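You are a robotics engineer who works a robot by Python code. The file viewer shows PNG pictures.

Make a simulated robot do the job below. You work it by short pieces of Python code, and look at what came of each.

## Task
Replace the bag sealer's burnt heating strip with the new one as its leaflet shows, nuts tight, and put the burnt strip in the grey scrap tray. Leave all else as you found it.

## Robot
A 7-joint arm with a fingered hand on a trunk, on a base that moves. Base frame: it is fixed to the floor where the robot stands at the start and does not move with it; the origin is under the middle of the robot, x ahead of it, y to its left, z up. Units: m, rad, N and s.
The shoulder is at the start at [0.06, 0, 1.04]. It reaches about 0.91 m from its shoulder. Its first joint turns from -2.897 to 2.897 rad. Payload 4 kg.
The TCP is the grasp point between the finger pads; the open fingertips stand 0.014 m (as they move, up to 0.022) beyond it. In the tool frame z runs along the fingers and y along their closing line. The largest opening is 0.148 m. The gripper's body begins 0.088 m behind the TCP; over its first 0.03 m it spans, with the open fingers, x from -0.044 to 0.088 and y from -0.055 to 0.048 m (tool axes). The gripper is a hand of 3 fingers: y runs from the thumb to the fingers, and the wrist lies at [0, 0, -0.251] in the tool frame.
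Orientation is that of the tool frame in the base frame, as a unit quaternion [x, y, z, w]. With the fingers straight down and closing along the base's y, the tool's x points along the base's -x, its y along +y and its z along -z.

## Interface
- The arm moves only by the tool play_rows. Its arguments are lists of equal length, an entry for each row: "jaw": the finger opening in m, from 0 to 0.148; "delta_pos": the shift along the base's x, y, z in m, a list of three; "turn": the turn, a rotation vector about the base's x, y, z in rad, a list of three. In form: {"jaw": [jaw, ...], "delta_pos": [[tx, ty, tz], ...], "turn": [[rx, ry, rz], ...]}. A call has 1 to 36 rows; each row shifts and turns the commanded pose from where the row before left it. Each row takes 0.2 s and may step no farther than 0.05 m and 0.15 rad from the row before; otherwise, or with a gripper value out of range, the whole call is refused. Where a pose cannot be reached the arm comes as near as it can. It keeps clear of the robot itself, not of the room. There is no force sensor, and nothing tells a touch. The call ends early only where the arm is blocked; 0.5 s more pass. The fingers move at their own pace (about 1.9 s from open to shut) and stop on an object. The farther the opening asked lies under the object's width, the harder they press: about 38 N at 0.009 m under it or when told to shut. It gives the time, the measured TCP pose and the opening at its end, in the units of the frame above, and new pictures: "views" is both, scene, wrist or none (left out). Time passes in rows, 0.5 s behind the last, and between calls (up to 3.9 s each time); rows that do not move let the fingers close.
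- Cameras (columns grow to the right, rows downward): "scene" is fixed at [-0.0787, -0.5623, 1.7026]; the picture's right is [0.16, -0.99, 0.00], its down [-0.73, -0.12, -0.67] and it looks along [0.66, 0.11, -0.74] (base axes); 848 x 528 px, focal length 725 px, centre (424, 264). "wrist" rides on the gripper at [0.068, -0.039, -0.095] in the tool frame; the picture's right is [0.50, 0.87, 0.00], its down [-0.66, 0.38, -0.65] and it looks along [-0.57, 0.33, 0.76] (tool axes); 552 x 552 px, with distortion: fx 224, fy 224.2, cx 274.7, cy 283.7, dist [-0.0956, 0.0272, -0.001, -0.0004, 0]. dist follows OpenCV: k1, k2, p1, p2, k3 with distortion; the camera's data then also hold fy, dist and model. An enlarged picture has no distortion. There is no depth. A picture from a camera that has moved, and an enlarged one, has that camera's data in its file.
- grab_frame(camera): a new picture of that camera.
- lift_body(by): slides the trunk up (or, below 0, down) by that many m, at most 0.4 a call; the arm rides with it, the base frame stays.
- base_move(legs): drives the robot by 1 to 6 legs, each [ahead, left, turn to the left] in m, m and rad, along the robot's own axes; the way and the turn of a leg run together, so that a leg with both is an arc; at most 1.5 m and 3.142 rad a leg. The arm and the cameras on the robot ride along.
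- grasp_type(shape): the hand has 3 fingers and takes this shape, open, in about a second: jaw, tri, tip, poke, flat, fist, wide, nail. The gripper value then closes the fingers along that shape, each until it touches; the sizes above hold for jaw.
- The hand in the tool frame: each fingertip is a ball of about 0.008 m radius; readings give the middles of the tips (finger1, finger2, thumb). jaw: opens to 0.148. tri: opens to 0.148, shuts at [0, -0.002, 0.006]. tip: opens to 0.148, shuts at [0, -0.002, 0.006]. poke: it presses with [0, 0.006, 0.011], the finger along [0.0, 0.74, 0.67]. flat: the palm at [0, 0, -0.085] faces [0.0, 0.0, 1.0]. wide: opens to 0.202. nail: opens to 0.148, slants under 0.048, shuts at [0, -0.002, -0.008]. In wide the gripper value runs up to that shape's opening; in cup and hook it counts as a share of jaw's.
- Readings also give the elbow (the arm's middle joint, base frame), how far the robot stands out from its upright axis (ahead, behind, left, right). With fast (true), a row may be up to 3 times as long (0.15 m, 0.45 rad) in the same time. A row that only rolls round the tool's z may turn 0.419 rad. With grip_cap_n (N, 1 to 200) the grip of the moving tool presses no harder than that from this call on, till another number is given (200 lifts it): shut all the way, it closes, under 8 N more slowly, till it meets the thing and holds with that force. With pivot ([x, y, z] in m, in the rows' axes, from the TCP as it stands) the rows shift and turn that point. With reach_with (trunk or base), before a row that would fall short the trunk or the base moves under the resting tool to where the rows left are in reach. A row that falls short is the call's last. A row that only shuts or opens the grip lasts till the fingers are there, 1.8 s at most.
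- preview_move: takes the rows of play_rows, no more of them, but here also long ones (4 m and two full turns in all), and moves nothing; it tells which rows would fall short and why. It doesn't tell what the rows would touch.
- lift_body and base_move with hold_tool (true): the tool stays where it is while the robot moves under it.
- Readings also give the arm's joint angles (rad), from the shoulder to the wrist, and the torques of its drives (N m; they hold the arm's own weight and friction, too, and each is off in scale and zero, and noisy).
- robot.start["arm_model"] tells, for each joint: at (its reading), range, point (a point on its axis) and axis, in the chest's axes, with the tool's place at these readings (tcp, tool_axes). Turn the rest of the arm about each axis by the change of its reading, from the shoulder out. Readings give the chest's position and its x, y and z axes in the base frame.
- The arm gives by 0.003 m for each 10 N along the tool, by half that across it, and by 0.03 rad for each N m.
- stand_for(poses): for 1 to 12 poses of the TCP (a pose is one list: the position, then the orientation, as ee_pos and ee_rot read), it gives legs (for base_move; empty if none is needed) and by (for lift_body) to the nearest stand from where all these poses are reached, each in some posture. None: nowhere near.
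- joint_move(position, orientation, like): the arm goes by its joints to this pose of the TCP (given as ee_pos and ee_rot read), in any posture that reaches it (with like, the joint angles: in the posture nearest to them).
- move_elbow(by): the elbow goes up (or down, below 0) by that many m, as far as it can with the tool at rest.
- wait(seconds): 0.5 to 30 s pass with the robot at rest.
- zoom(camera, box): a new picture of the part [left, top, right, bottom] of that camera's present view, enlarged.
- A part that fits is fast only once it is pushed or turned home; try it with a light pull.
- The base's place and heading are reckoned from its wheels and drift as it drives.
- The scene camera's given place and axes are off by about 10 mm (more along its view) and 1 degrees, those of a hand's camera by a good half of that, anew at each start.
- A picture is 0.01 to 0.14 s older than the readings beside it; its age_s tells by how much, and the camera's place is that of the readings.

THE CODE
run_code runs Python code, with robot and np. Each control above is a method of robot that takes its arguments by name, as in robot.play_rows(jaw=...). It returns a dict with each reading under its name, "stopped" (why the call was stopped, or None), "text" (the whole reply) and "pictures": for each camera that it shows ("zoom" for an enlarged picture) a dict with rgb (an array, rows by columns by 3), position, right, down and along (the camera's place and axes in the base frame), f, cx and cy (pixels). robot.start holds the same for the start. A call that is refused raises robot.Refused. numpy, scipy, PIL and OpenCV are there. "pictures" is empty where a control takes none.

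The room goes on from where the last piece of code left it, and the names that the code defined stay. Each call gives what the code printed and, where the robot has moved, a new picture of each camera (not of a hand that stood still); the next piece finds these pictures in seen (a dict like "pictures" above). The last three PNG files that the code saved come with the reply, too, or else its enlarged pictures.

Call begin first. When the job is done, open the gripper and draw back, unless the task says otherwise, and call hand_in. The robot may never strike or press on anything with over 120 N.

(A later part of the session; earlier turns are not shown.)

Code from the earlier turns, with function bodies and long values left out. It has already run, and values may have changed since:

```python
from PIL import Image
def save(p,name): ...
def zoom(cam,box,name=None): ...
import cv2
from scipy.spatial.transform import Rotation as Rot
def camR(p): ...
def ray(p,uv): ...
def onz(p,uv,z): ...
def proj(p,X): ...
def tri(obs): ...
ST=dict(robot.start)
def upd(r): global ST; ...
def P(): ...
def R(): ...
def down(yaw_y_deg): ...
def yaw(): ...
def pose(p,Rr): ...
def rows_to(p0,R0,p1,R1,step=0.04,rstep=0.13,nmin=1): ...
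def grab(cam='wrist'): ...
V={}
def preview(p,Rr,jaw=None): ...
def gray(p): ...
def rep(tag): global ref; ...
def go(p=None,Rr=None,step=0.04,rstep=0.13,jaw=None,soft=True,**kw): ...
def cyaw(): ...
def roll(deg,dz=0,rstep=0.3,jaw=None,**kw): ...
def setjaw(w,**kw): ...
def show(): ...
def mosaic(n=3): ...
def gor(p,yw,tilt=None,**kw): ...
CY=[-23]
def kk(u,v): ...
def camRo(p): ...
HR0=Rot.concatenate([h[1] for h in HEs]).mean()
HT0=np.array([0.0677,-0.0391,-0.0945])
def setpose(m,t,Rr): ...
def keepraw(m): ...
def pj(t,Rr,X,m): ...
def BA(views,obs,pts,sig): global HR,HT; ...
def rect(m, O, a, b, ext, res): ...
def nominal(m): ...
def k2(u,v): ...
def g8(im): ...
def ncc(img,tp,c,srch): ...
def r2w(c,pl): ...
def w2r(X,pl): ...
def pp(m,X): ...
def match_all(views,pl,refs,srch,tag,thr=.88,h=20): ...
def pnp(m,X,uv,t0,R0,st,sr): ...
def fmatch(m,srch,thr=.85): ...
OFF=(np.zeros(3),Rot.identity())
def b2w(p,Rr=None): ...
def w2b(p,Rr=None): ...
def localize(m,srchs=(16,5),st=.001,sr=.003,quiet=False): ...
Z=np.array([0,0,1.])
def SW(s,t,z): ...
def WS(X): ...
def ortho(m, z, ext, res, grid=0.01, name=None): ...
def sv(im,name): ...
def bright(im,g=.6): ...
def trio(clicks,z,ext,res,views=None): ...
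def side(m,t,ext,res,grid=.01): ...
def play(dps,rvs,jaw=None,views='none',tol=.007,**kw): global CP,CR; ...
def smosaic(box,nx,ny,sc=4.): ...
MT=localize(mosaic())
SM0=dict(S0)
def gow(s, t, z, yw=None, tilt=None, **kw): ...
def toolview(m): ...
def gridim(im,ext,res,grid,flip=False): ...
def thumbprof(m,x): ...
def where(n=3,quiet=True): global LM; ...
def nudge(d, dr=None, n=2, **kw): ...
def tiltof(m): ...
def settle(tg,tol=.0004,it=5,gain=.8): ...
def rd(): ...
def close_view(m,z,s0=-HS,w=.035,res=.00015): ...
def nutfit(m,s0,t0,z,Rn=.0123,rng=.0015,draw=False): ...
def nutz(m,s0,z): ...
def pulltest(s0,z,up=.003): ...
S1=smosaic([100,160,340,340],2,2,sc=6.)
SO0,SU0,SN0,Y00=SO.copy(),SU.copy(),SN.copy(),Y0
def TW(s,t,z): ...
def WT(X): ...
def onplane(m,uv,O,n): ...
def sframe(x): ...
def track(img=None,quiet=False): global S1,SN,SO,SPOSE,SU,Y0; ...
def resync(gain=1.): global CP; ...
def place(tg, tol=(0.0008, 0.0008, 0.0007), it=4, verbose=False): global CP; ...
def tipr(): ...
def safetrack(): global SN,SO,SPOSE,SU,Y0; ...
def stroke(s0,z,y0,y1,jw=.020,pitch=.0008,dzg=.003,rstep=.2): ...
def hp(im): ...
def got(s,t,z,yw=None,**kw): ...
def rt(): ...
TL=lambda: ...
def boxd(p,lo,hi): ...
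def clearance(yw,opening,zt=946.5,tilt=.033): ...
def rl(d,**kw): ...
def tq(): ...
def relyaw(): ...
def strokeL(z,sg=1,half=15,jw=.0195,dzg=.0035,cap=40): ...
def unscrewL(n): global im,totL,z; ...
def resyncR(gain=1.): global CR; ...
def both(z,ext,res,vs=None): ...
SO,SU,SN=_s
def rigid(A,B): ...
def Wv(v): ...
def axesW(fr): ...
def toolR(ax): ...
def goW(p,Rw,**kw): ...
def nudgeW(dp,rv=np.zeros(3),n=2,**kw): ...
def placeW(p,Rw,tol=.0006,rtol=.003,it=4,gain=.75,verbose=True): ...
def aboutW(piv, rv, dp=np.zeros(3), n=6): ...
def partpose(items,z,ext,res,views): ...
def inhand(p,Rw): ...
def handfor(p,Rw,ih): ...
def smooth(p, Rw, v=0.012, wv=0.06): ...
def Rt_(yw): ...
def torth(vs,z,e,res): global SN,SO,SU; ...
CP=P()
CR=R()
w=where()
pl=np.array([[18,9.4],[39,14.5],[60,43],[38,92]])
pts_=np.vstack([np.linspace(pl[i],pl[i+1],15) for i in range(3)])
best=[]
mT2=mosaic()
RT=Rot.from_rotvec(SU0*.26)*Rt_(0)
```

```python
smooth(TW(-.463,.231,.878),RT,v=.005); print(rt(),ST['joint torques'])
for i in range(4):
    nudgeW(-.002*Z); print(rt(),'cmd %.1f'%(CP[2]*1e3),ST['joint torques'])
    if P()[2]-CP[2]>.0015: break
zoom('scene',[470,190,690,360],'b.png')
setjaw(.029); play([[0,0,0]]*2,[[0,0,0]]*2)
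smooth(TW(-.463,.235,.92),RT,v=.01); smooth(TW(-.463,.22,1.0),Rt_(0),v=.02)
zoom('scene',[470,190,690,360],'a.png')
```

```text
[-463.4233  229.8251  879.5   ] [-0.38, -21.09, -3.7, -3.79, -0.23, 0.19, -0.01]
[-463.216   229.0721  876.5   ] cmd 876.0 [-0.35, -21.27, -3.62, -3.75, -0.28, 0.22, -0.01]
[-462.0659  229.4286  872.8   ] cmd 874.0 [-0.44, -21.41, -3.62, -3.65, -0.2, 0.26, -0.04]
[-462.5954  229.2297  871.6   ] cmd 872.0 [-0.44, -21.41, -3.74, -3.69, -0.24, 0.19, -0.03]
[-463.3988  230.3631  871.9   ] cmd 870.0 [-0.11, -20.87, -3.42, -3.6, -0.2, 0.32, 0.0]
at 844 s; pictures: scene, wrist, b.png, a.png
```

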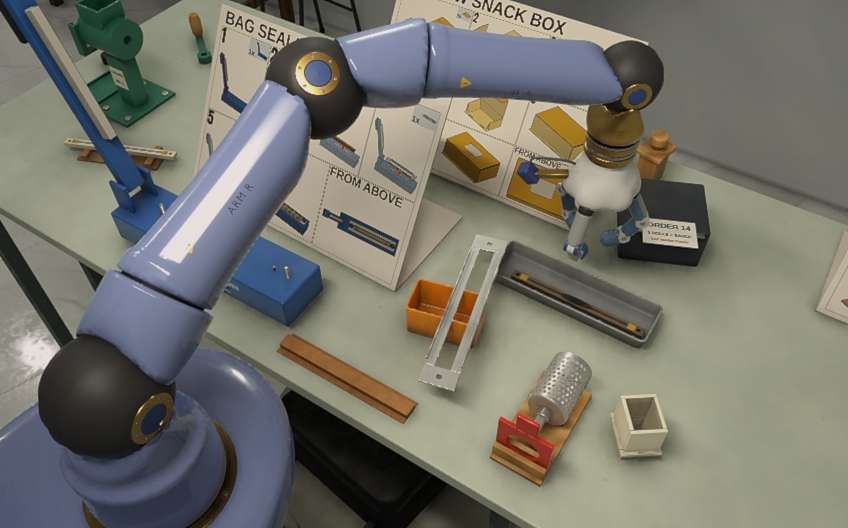

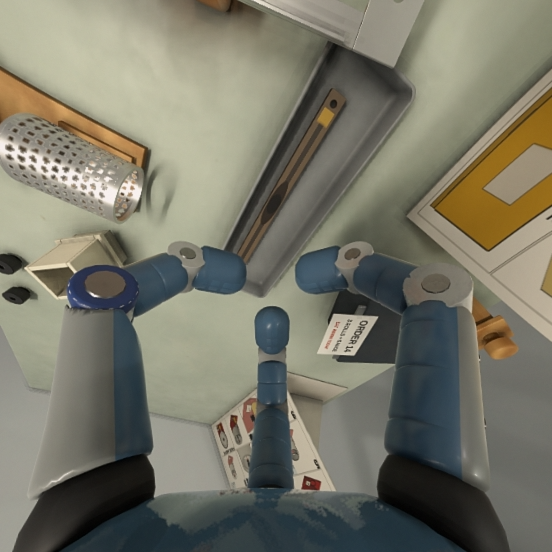

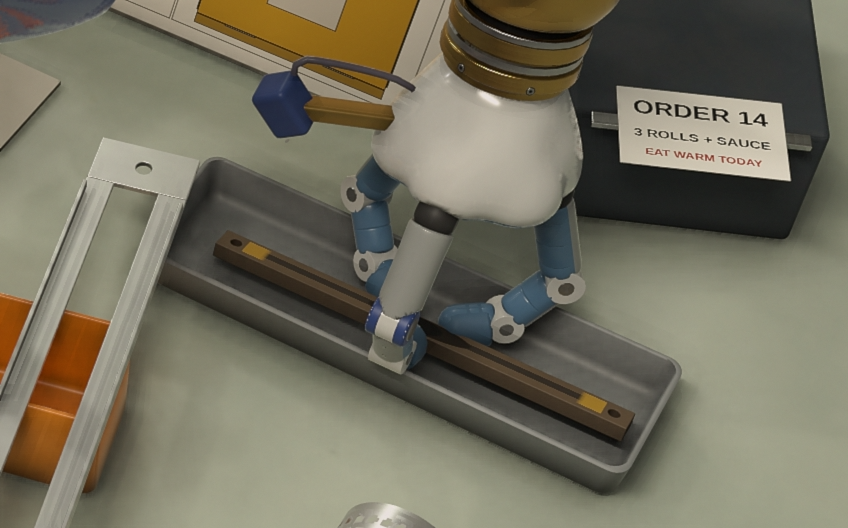

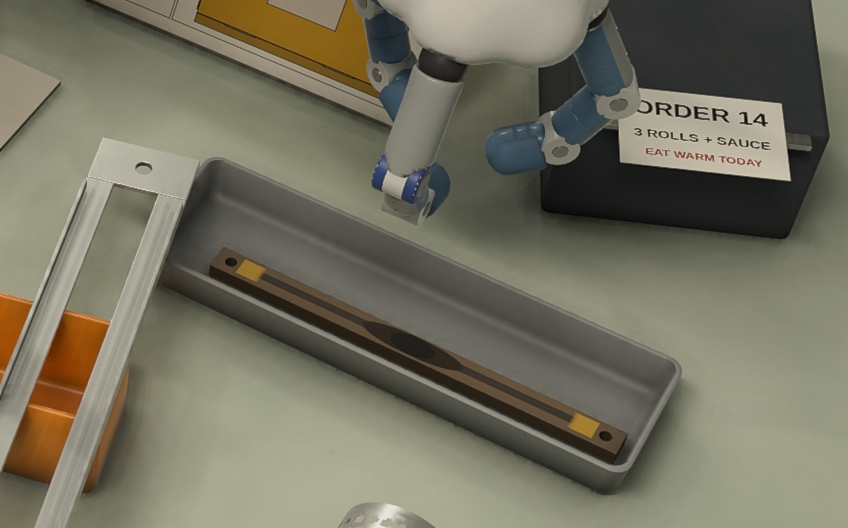

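```python
smooth(TW(-.42,.05,1.02),Rt_(0),v=.03); gow(-.1,0,1.02,0); setjaw(.14); where(); resync(.8); resyncR(.8)
PV=[]
for s_,yw in ((-.09,60),(.06,60),(-.03,0)):
    gow(s_,0,.985,yw); where(quiet=False); PV.append(LM)
gow(-.2,0,1.03,0); track(); PV.append(S1); SE=S1
sv(bright(np.vstack([np.hstack([ortho(v,.927,e_,.0001,.005) for v in PV]) for e_ in ([-.13,-.085,-.012,.016],[.085,.13,-.012,.016])])),'a.png')
for uv in [(108,408),(148,372)]: print('leg',WT(onz(SM0,uv,0)))
for v,uv in [(V['a'],(490,270)),(V['a'],(525,280)),(V['d'],(480,240)),(V['c'],(530,200)),(V['d'],(525,380)),(V['b'],(545,190))]: print('floor',WT(onz(v,uv,0)))
SN_=smosaic([50,110,200,190],1,1,sc=5.6)
sv(bright(np.hstack(torth((SN_,V['dz']),.885,[.2,.5,.0,.2],.00034))),'b.png')
```

```text
loc n 72 med 0.10 sd mm [0.0602 0.1026 0.1317] TCP [ 0.5557 -0.2531  0.9847] -cmd mm [-1.2776  0.1684 -0.3381] rot [-0.002  -0.0022  0.0042]
loc n 53 med 0.12 sd mm [0.1181 0.1572 0.2072] TCP [ 0.6178 -0.1137  0.9832] -cmd mm [ 1.052   2.0102 -1.8444] rot [-0.0025 -0.0022  0.0021]
loc n 55 med 0.06 sd mm [0.1669 0.0858 0.1426] TCP [ 0.5786 -0.1967  0.9834] -cmd mm [-2.3139  1.4885 -1.6325] rot [-0.0036  0.001   0.0023]
sealer ds 1.98 dt 3.10 mm, 0.91 deg; n 22, med px 0.09
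leg [ 0.611  -0.0707  0.    ]
leg [0.6067 0.0666 0.    ]
floor [ 1.5321 -0.9691  0.    ]
floor [ 1.8307 -1.2131  0.    ]
floor [3.135  0.6574 0.    ]
floor [2.7669 0.1968 0.    ]
floor [-23.9188 -10.1757  -0.    ]
floor [ 1.6118 -0.5666  0.    ]
at 859 s; pictures: scene, wrist, a.png, b.png
```

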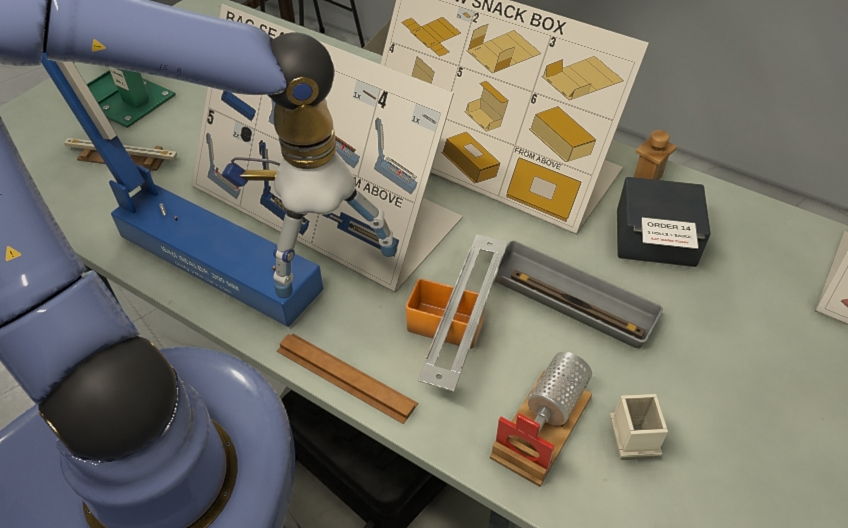

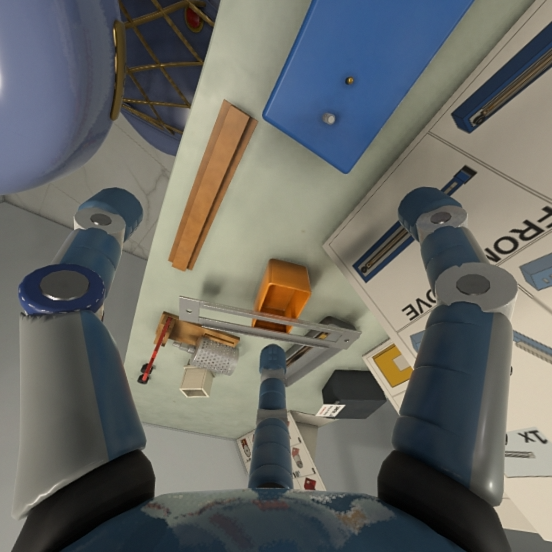

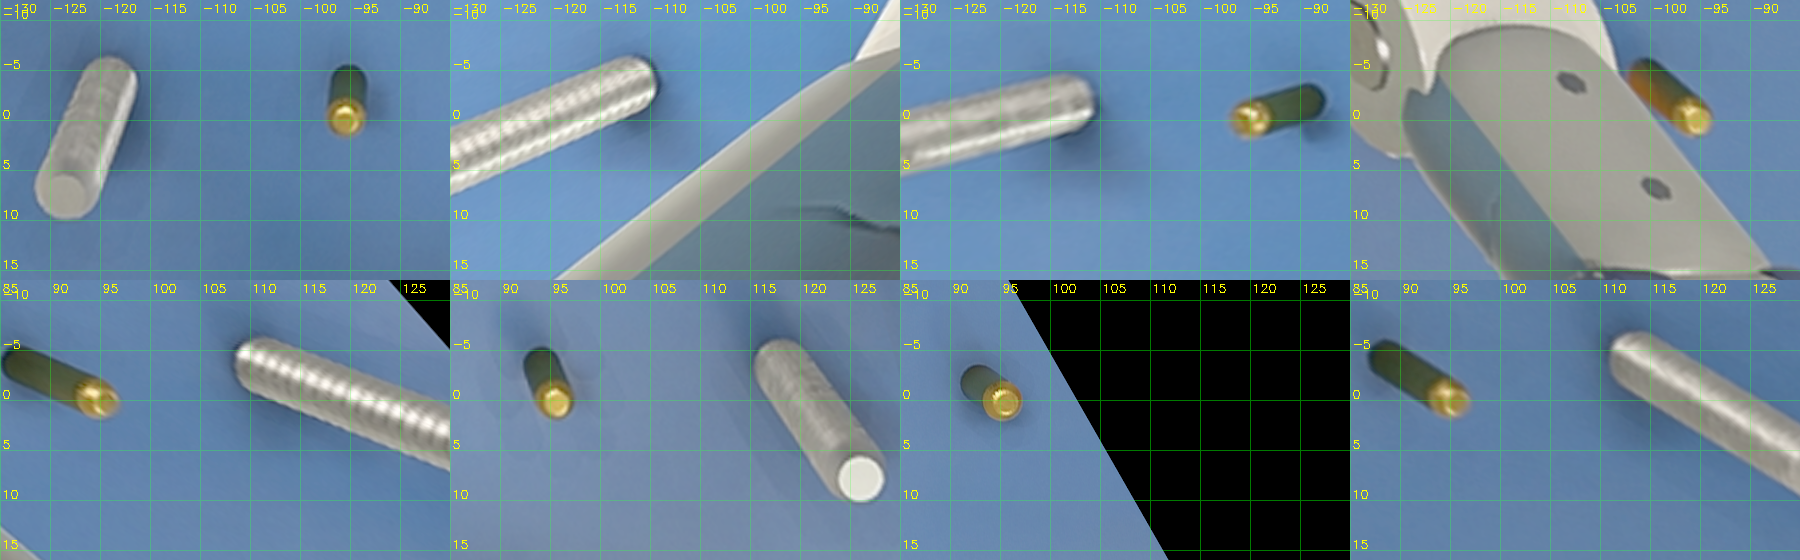

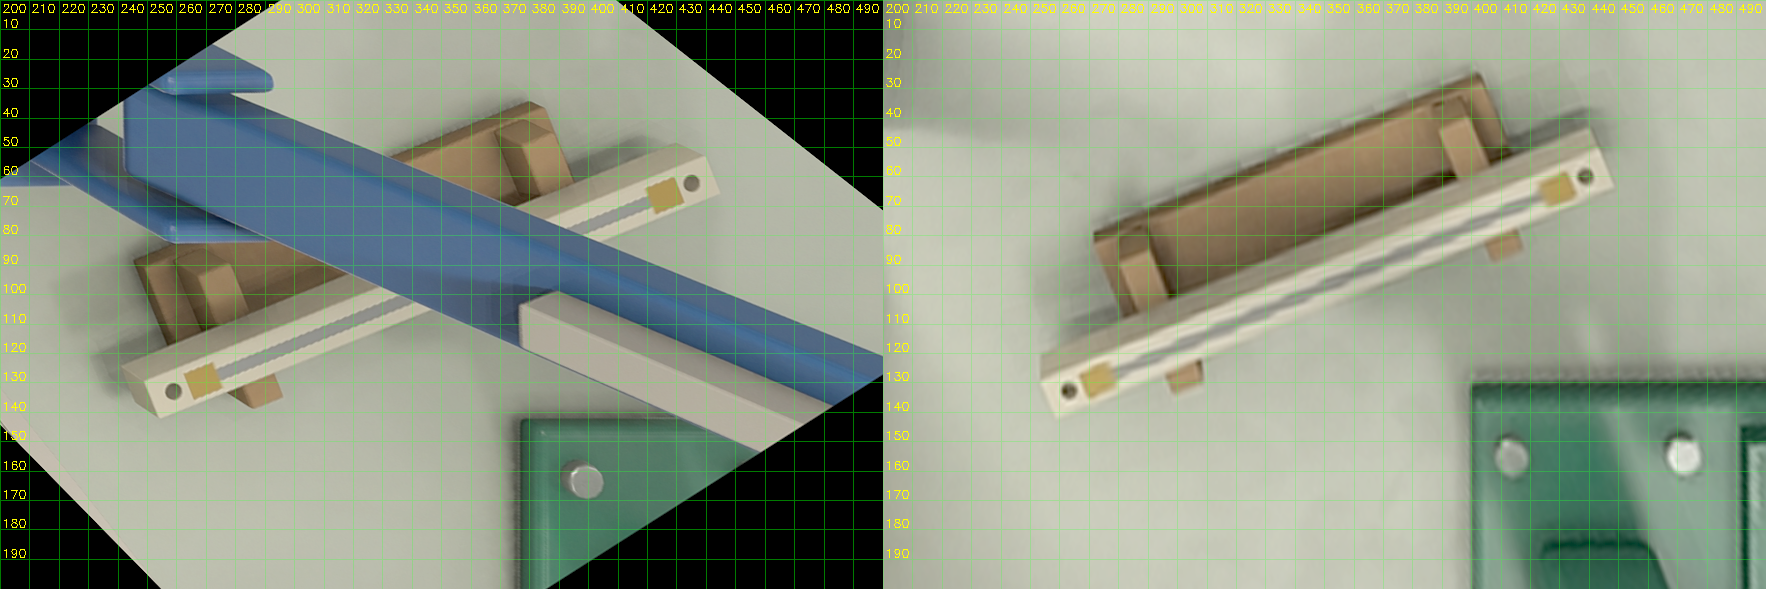

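```python
setjaw(.029)
print(preview(TW(-.42,-.10,1.12),Rt_(0)))
smooth(TW(-.30,0,1.12),Rt_(0),v=.03); smooth(TW(-.42,-.10,1.12),Rt_(0),v=.03); print(ST['text'])
print('elbow',WT(ST['elbow']))
BASE_A=np.array(ST['robot x, y, heading'])
```

```text
every row is in reach
fingertips at the last pose, as now bent (base frame): [[0.342, -0.499, 1.129], [0.326, -0.534, 1.129], [0.303, -0.503, 1.129]]
clock: 865.9
ee_pos: [0.3235, -0.5112, 1.1198]
ee_rot: [0.841, 0.54, 0.0, 0.0]
grip_width: 0.03
shape: nail
fingertips: [[0.0187, 0.0114, -0.0076], [-0.0201, 0.0111, -0.0077], [-0.0002, -0.0231, -0.008]]
joint angles: [-1.124, 0.367, -2.142, 2.154, 0.328, 1.211, -1.152]
joint torques: [-0.68, -0.46, -2.03, -6.01, -0.13, -0.04, 0.02]
elbow: [0.3146, -0.1958, 1.4537]
joints allow a turn about the tool's z of: [5.061, -2.094]
trunk travel left (down, up): [-0.566, 0.024]
robot x, y, heading: [0.1623, -0.2175, -0.412]
stands out: [0.315, 0.347, 0.331, 0.327]
chest position: [0.1612, -0.2148, 1.1303]
chest axes: [[0.9169, -0.399, 0.0], [0.399, 0.9169, 0.0001], [-0.0001, 0.0, 1.0]]
elbow [-0.1359 -0.2399  1.4537]
at 866 s; pictures: scene, wrist
```

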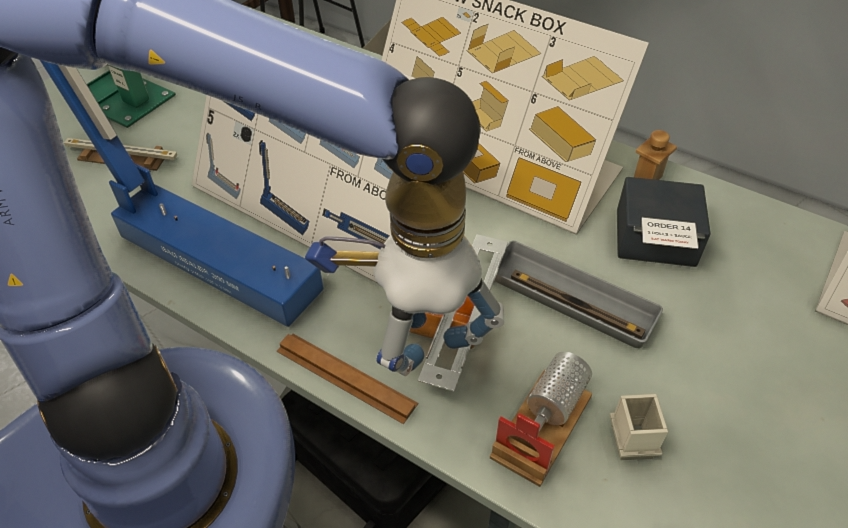

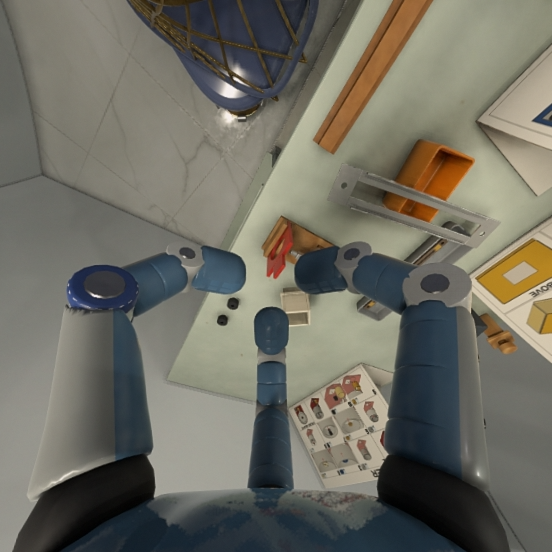

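```python
def basemove(legs):
    global CP,CR
    r=upd(robot.base_move(legs=legs)); CP=P();CR=R(); d=cyaw()-CY[0]; CY[0]+=(d+180)%360-180
    print(r['stopped'],ST['robot x, y, heading'],WT(list(ST['robot x, y, heading'][:2])+[0]),'tcp',rt()); return r
r=basemove([[-.06,0,0],[0,.74,0]]); print(r['text'])
```

```text
None [0.4006, 0.4893, -0.4] [ 0.5235 -0.4447  0.    ] tcp [ 321.733  -176.9942 1120.4   ]
clock: 871.6
ee_pos: [0.561, 0.1949, 1.1204]
ee_rot: [0.839, 0.545, -0.002, 0.0]
grip_width: 0.03
shape: nail
fingertips: [[0.0187, 0.0114, -0.0076], [-0.0201, 0.0111, -0.0077], [-0.0002, -0.0231, -0.008]]
joint angles: [-1.126, 0.37, -2.14, 2.154, 0.328, 1.21, -1.15]
joint torques: [-0.42, -1.33, -2.13, -6.4, -0.11, 0.03, -0.02]
elbow: [0.5464, 0.5109, 1.4517]
trunk travel left (down, up): [-0.566, 0.024]
robot x, y, heading: [0.4006, 0.4893, -0.4]
stands out: [0.316, 0.314, 0.33, 0.31]
chest position: [0.3966, 0.4873, 1.1305]
chest axes: [[0.9203, -0.3913, 0.0], [0.3913, 0.9203, 0.0001], [0.0, -0.0001, 1.0]]
at 872 s; pictures: scene, wrist
```

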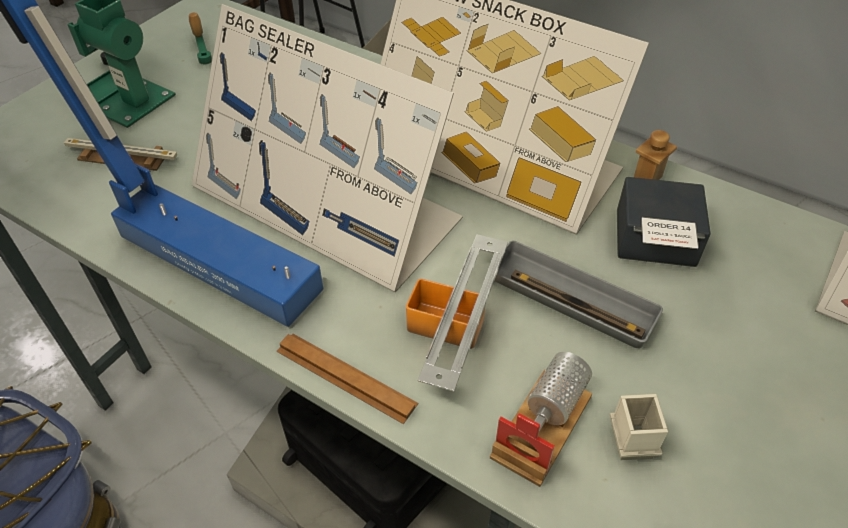

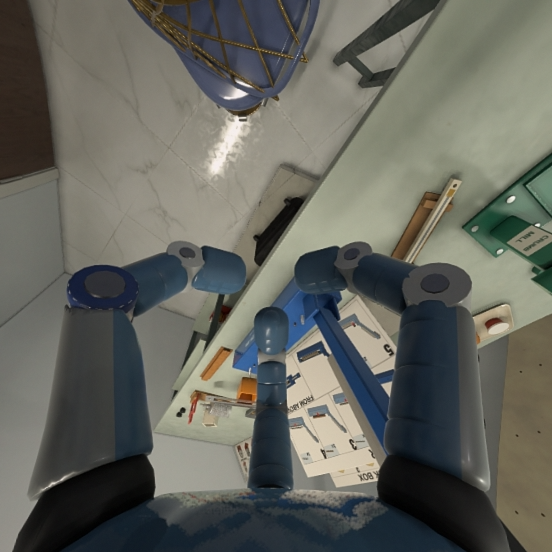

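```python
def reg(ms):
    # planar offset base->map from localised views
    global OFF
    ya=[];
    for m in ms:
        for Rb in (m['eR'],m['raw'][1]*HR0.inv()): ya.append((m['T'][1]*Rb.inv()).as_rotvec()[2])
    Rz=Rot.from_rotvec([0,0,np.mean(ya)]); ts=[m['T'][0]-Rz.apply((m['ee']+m['raw'][0]-m['eR'].apply(HT0))/2) for m in ms]
    OFF=(np.mean(ts,0),Rz); print('OFF',OFF[0]*1e3,np.degrees(np.mean(ya)),'spread',np.std(ts,0)*1e3,np.degrees(np.std(ya)))
m=mosaic(); localize(m,srchs=(70,20,5),st=.02,sr=.02); reg([m]); LM=m; print(WT(m['T'][0]))
smooth(TW(.43,-.10,1.10),Rt_(22),v=.025); m1=localize(mosaic(),srchs=(30,5),st=.004,sr=.005)
smooth(TW(.40,.0,1.04),Rt_(22),v=.02); m2=localize(mosaic(),srchs=(30,5),st=.004,sr=.005); print(WT(b2w(ST['elbow'])))
sv(np.hstack([cv2.resize(v['rgb'],(950,950),interpolation=cv2.INTER_AREA) for v in (m1,m2)]),'a.png')
```

```text
loc n 77 med 0.06 sd mm [0.4898 0.1583 0.4507] TCP [0.5607 0.1901 1.1202] -cmd mm [-0.2679 -4.7909 -0.1758] rot [ 0.0007 -0.0009  0.0011]
OFF [-0.4642 -4.9752  0.0529] 0.07260620964880782 spread [0. 0. 0.] 0.012377873640619444
[ 0.3173 -0.1753  1.1202]
loc n 63 med 0.09 sd mm [0.3386 0.2306 0.4124] TCP [0.6773 0.2598 1.0991] -cmd mm [ 1.4332 -1.853  -0.8548] rot [-0.0045  0.0019 -0.0041]
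loc n 60 med 0.09 sd mm [0.2557 0.1606 0.2383] TCP [0.7558 0.1921 1.0383] -cmd mm [ 1.234  -0.9406 -1.6552] rot [ 0.0008 -0.0018 -0.0034]
[ 0.6065 -0.2191  1.4115]
at 876 s; pictures: scene, wrist, a.png
```

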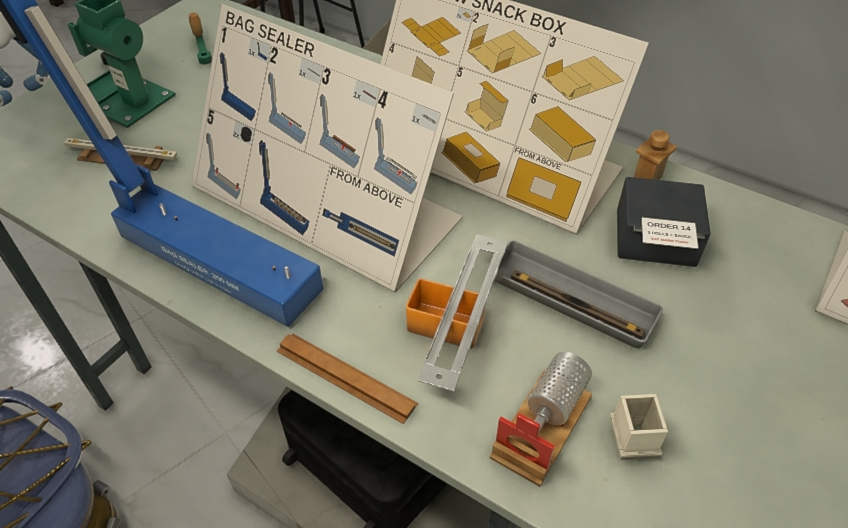

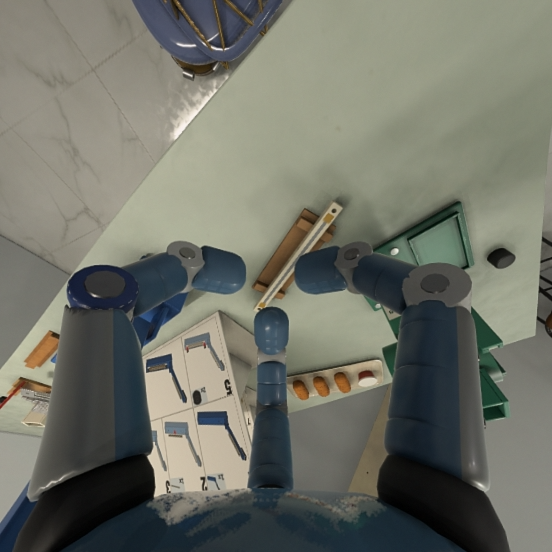

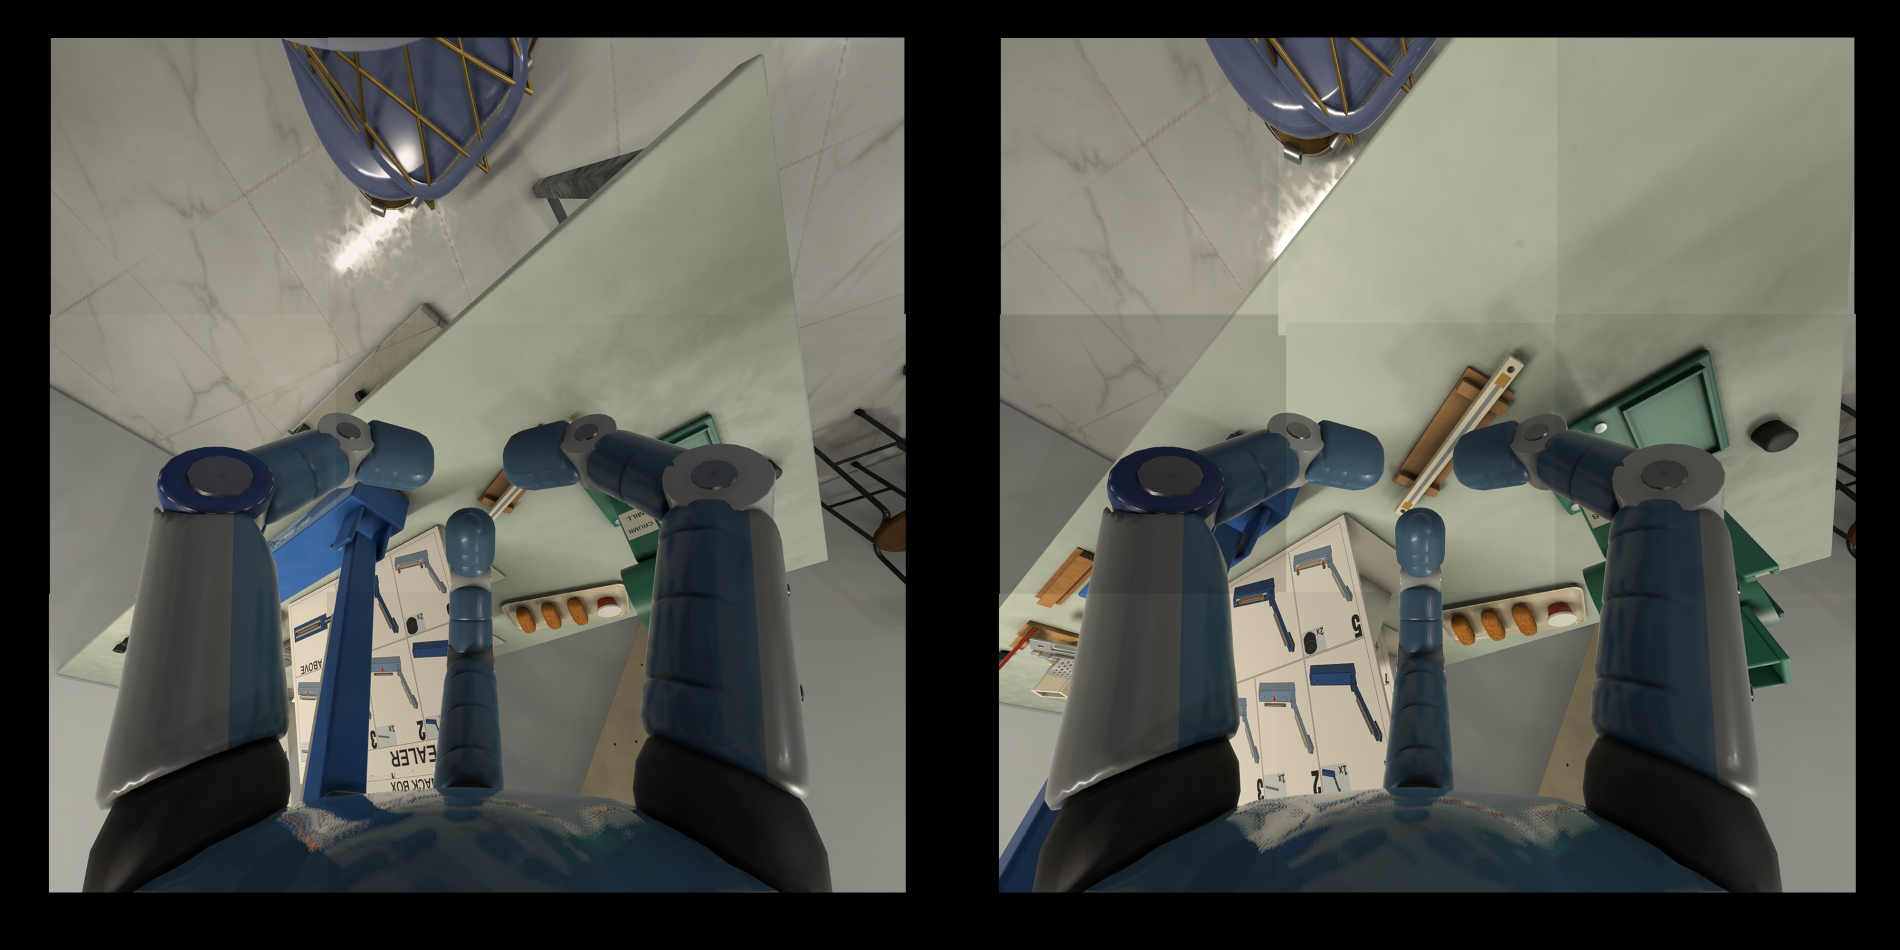

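```python
reg([m,m1,m2])
print('mill disc',[WT(x) if i==0 else x for i,x in enumerate(tri([(SM0,(128,39)),(V['dz'],(351,362))]))])
k=2000/950
print('hopper corner',[WT(x) if i==0 else x for i,x in enumerate(tri([(m2,((1788-950)*k,661*k)),(V['dz'],(423,404))]))])
en=[.24,.46,.04,.16]
sv(bright(np.vstack(torth((m2,SN_),.885,en,.00014))),'a.png')
```

```text
OFF [ 0.5716 -5.0859  0.117 ] 0.05130981683920257 spread [0.9262 0.7191 0.2124] 0.021200972271767753
mill disc [array([0.4132, 0.2261, 1.0094]), [0.0006, 0.0006]]
hopper corner [array([0.4823, 0.1829, 1.0717]), [0.0008, 0.0008]]
at 876 s; pictures: a.png
```

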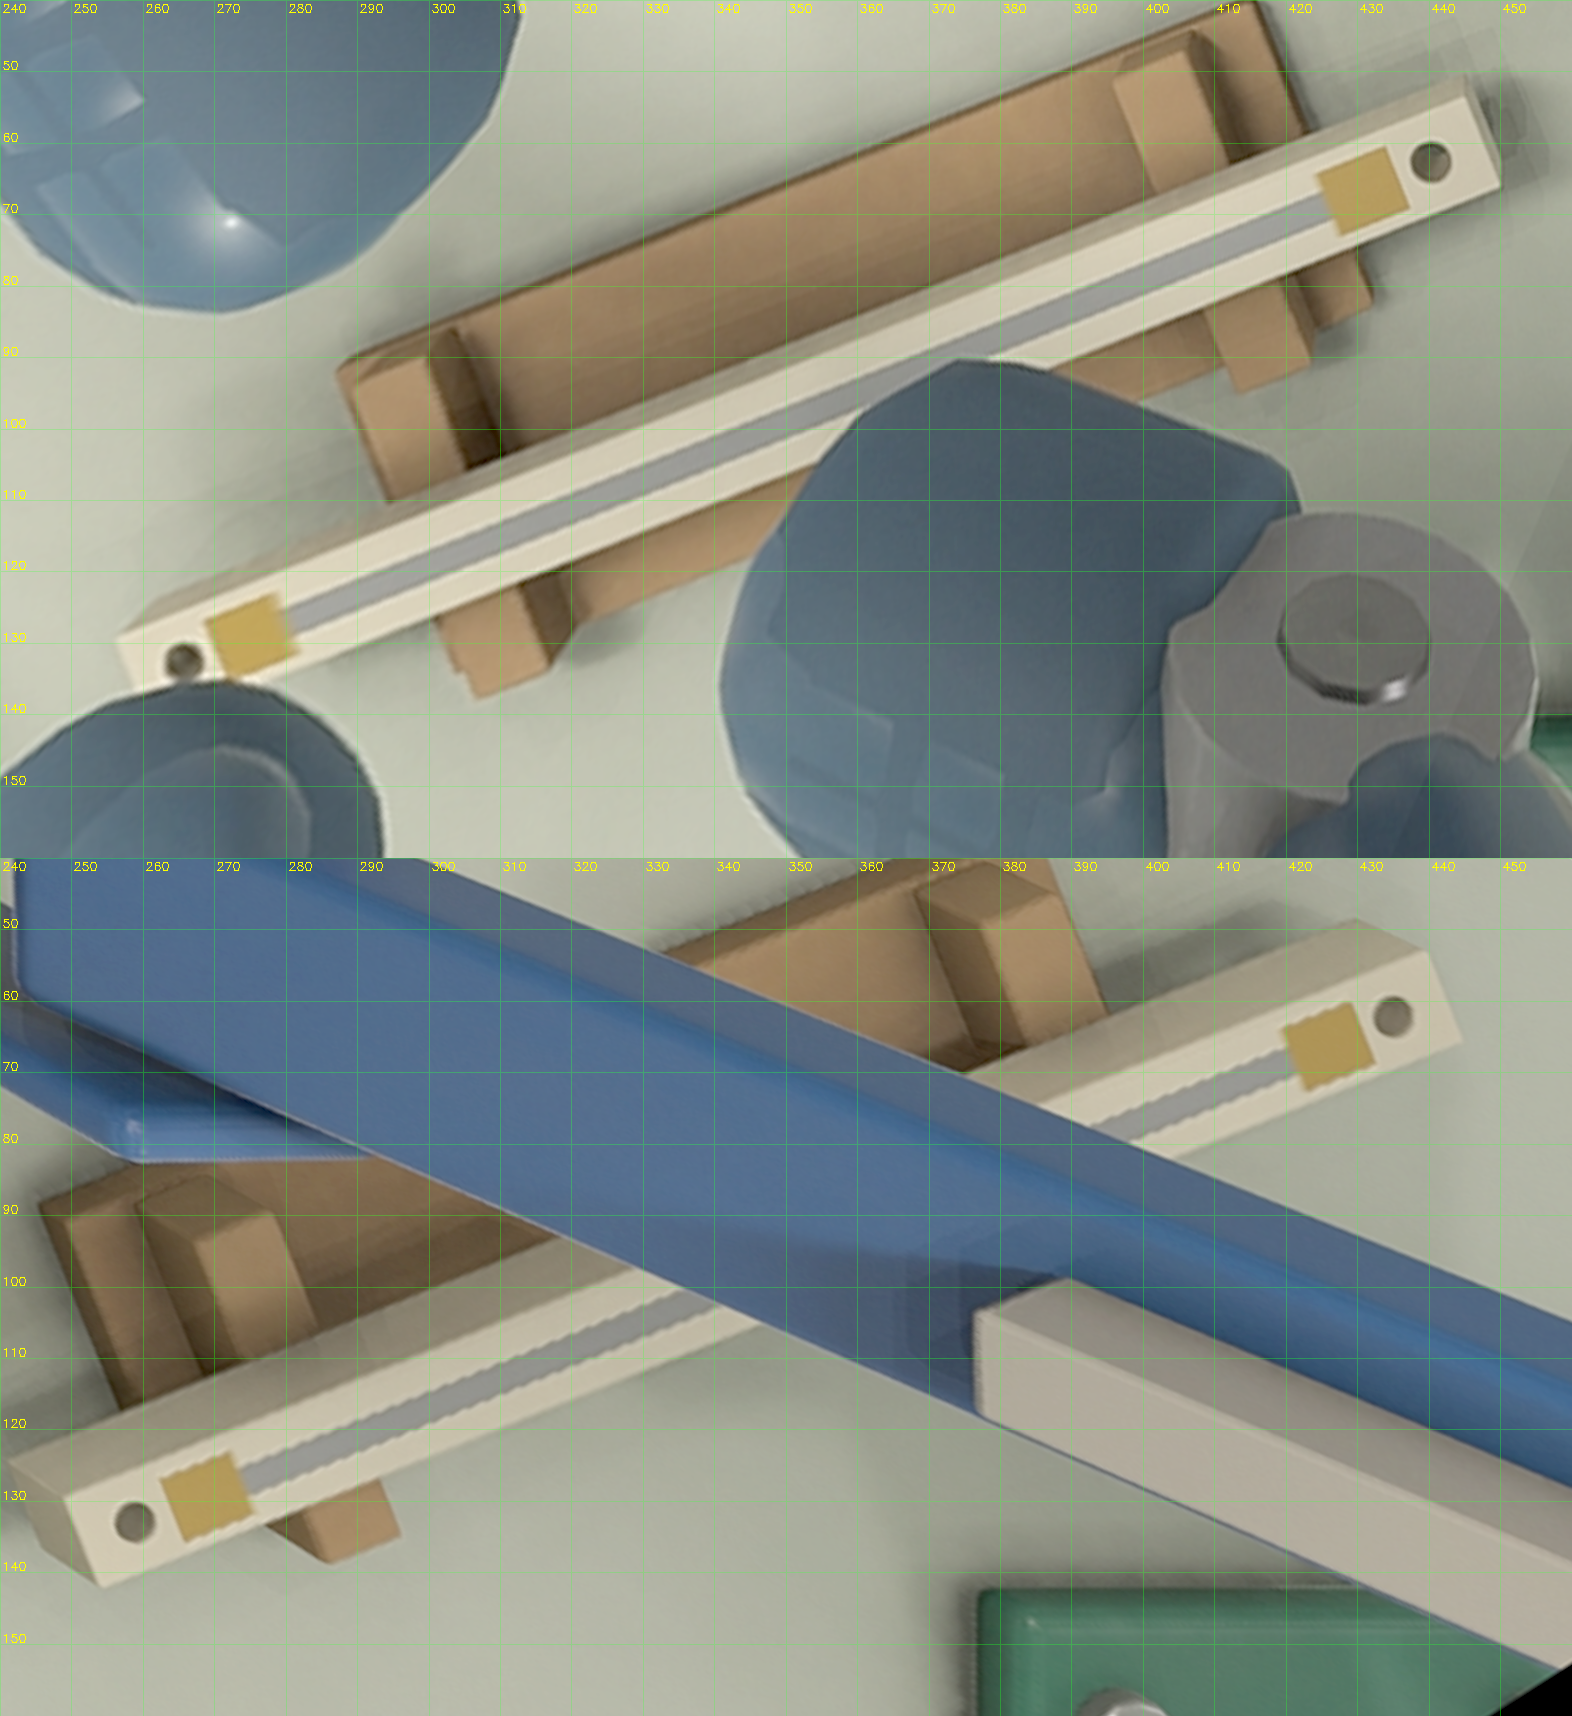

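```python
print(rt(), ST.keys())
```

```text
[ 400.4445   -0.6671 1039.117 ] dict_keys(['stopped', 'text', 'clock', 'ee_pos', 'ee_rot', 'grip_width', 'shape', 'fingertips', 'joint angles', 'joint torques', 'elbow', "joints allow a turn about the tool's z of", 'trunk travel left (down, up)', 'robot x, y, heading', 'stands out', 'chest position', 'chest axes', 'pictures'])
at 876 s; pictures: none, as the robot has not moved
```

```python
from contextlib import contextmanager
@contextmanager
def tableframe():
    global SO,SU,SN
    _s=(SO,SU,SN); SO,SU,SN=SO0,SU0,SN0
    try: yield
    finally: SO,SU,SN=_s
en=[.24,.46,.04,.16]
with tableframe():
    print(trio({0:(184,662),1:(135,664)},.885,en,.00014,[m2,SN_]))
    print(trio({0:(1431,162),1:(1393,159)},.885,en,.00014,[m2,SN_]))
print(m1['T'][0],m2['T'][0],WT(m1['T'][0]),WT(m2['T'][0]))
ims=torth([m1,m2,SN_],.882,[.24,.46,.05,.15],.00016)
save(np.vstack(ims),'a.png') if False else None
```

```text
(array([262.9834, 135.5817, 881.3245]), 0.0)
(array([440.1747,  64.6643, 881.1129]), 0.0)
[0.6773 0.2598 1.0991] [0.7558 0.1921 1.0383] [ 0.4289 -0.0979  1.0991] [0.3997 0.0015 1.0383]
at 876 s; pictures: none, as the robot has not moved
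```

```python
ims=torth([m1,m2,SN_],.8812,[.24,.46,.05,.15],.00016)
Image.fromarray(np.vstack(ims).astype('uint8')).save('a.png')
```

```text
at 876 s; pictures: a.png
```

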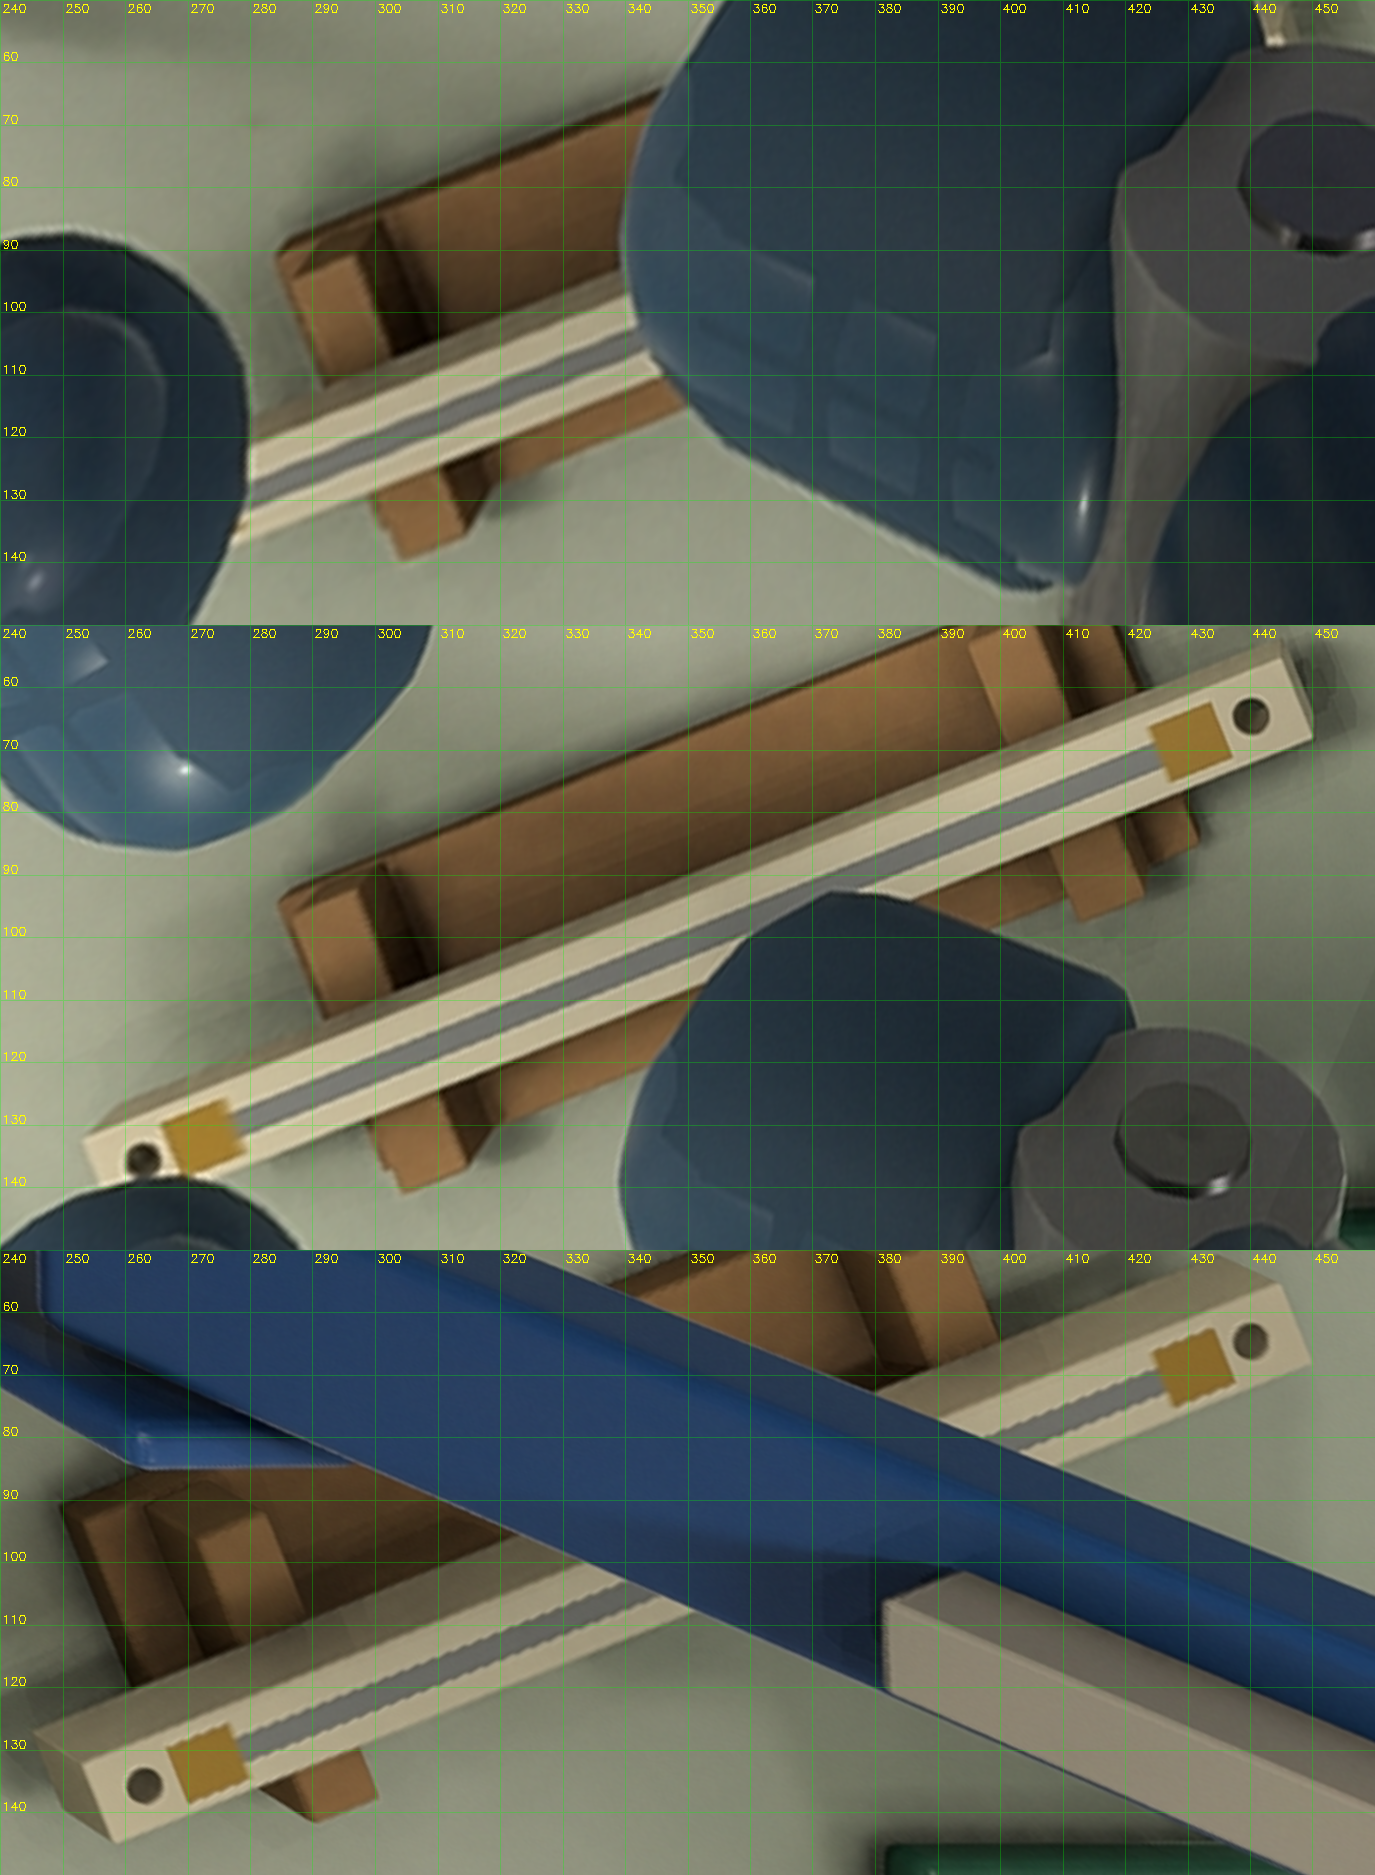

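```python
NC=TW(.3516,.1001,.8812); RN=Rt_(21.8)
yv=RN.apply([0,1,0]); xv=RN.apply([1,0,0])
print(WT(NC+.1*xv)-WT(NC), WT(NC+.1*yv)-WT(NC))
G=NC+.0045*yv+Z*(-.0114)
for dz in (.15,.06,0):
    pb,Rb=w2b(G+dz*Z,RN); print(dz, preview(pb,Rb))
print(ST['elbow'],ST['joint angles'],ST['trunk travel left (down, up)'])
```

```text
[ 0.0928 -0.0371  0.    ] [0.0371 0.0928 0.    ]
0.15 every row is in reach
fingertips at the last pose, as now bent (base frame): [[0.843, 0.129, 1.028], [0.841, 0.09, 1.028], [0.808, 0.111, 1.028]]
0.06 every row is in reach
fingertips at the last pose, as now bent (base frame): [[0.843, 0.129, 0.938], [0.841, 0.09, 0.938], [0.808, 0.111, 0.938]]
0 every row is in reach
fingertips at the last pose, as now bent (base frame): [[0.843, 0.129, 0.878], [0.841, 0.09, 0.878], [0.808, 0.111, 0.878]]
[0.6414, 0.4758, 1.4114] [-0.642, 0.55, -1.243, 1.937, 0.595, 1.089, -1.206] [-0.566, 0.024]
at 876 s; pictures: scene, wrist
```

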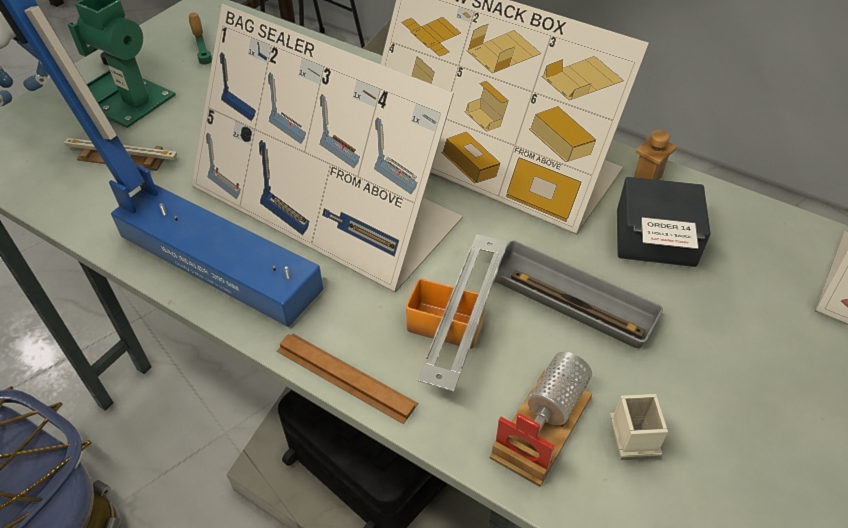

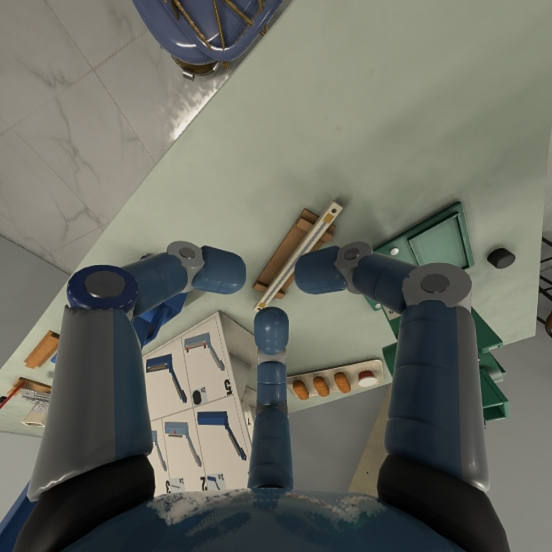

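```python
smooth(G+.13*Z,RN,v=.025); smooth(G+.05*Z,RN,v=.02)
print(rt(), WT(b2w(ST['elbow'])) if True else None)
m3=mosaic(); m3=localize(m3,quiet=False); print(WT(m3['T'][0])*1e3, WT(G+.05*Z)*1e3, (m3['T'][1]*RN.inv()).as_rotvec()*1e3)
ims=torth([m3],.8812,[.24,.46,.04,.16],.00014)
sv(ims[0],'a.png')
```

```text
[353.7918 103.7288 919.117 ] [ 0.5641 -0.1013  1.3113]
loc n 14 med 0.06 sd mm [0.1024 0.2329 0.1174] TCP [0.8303 0.1079 0.9183] -cmd mm [ 0.1845  0.5663 -1.487 ] rot [ 0.0012 -0.0016  0.0002]
[353.863  104.2121 918.313 ] [353.2712 104.2782 919.8   ] [ 1.2397 -1.5668  0.1517]
at 880 s; pictures: scene, wrist, a.png
```

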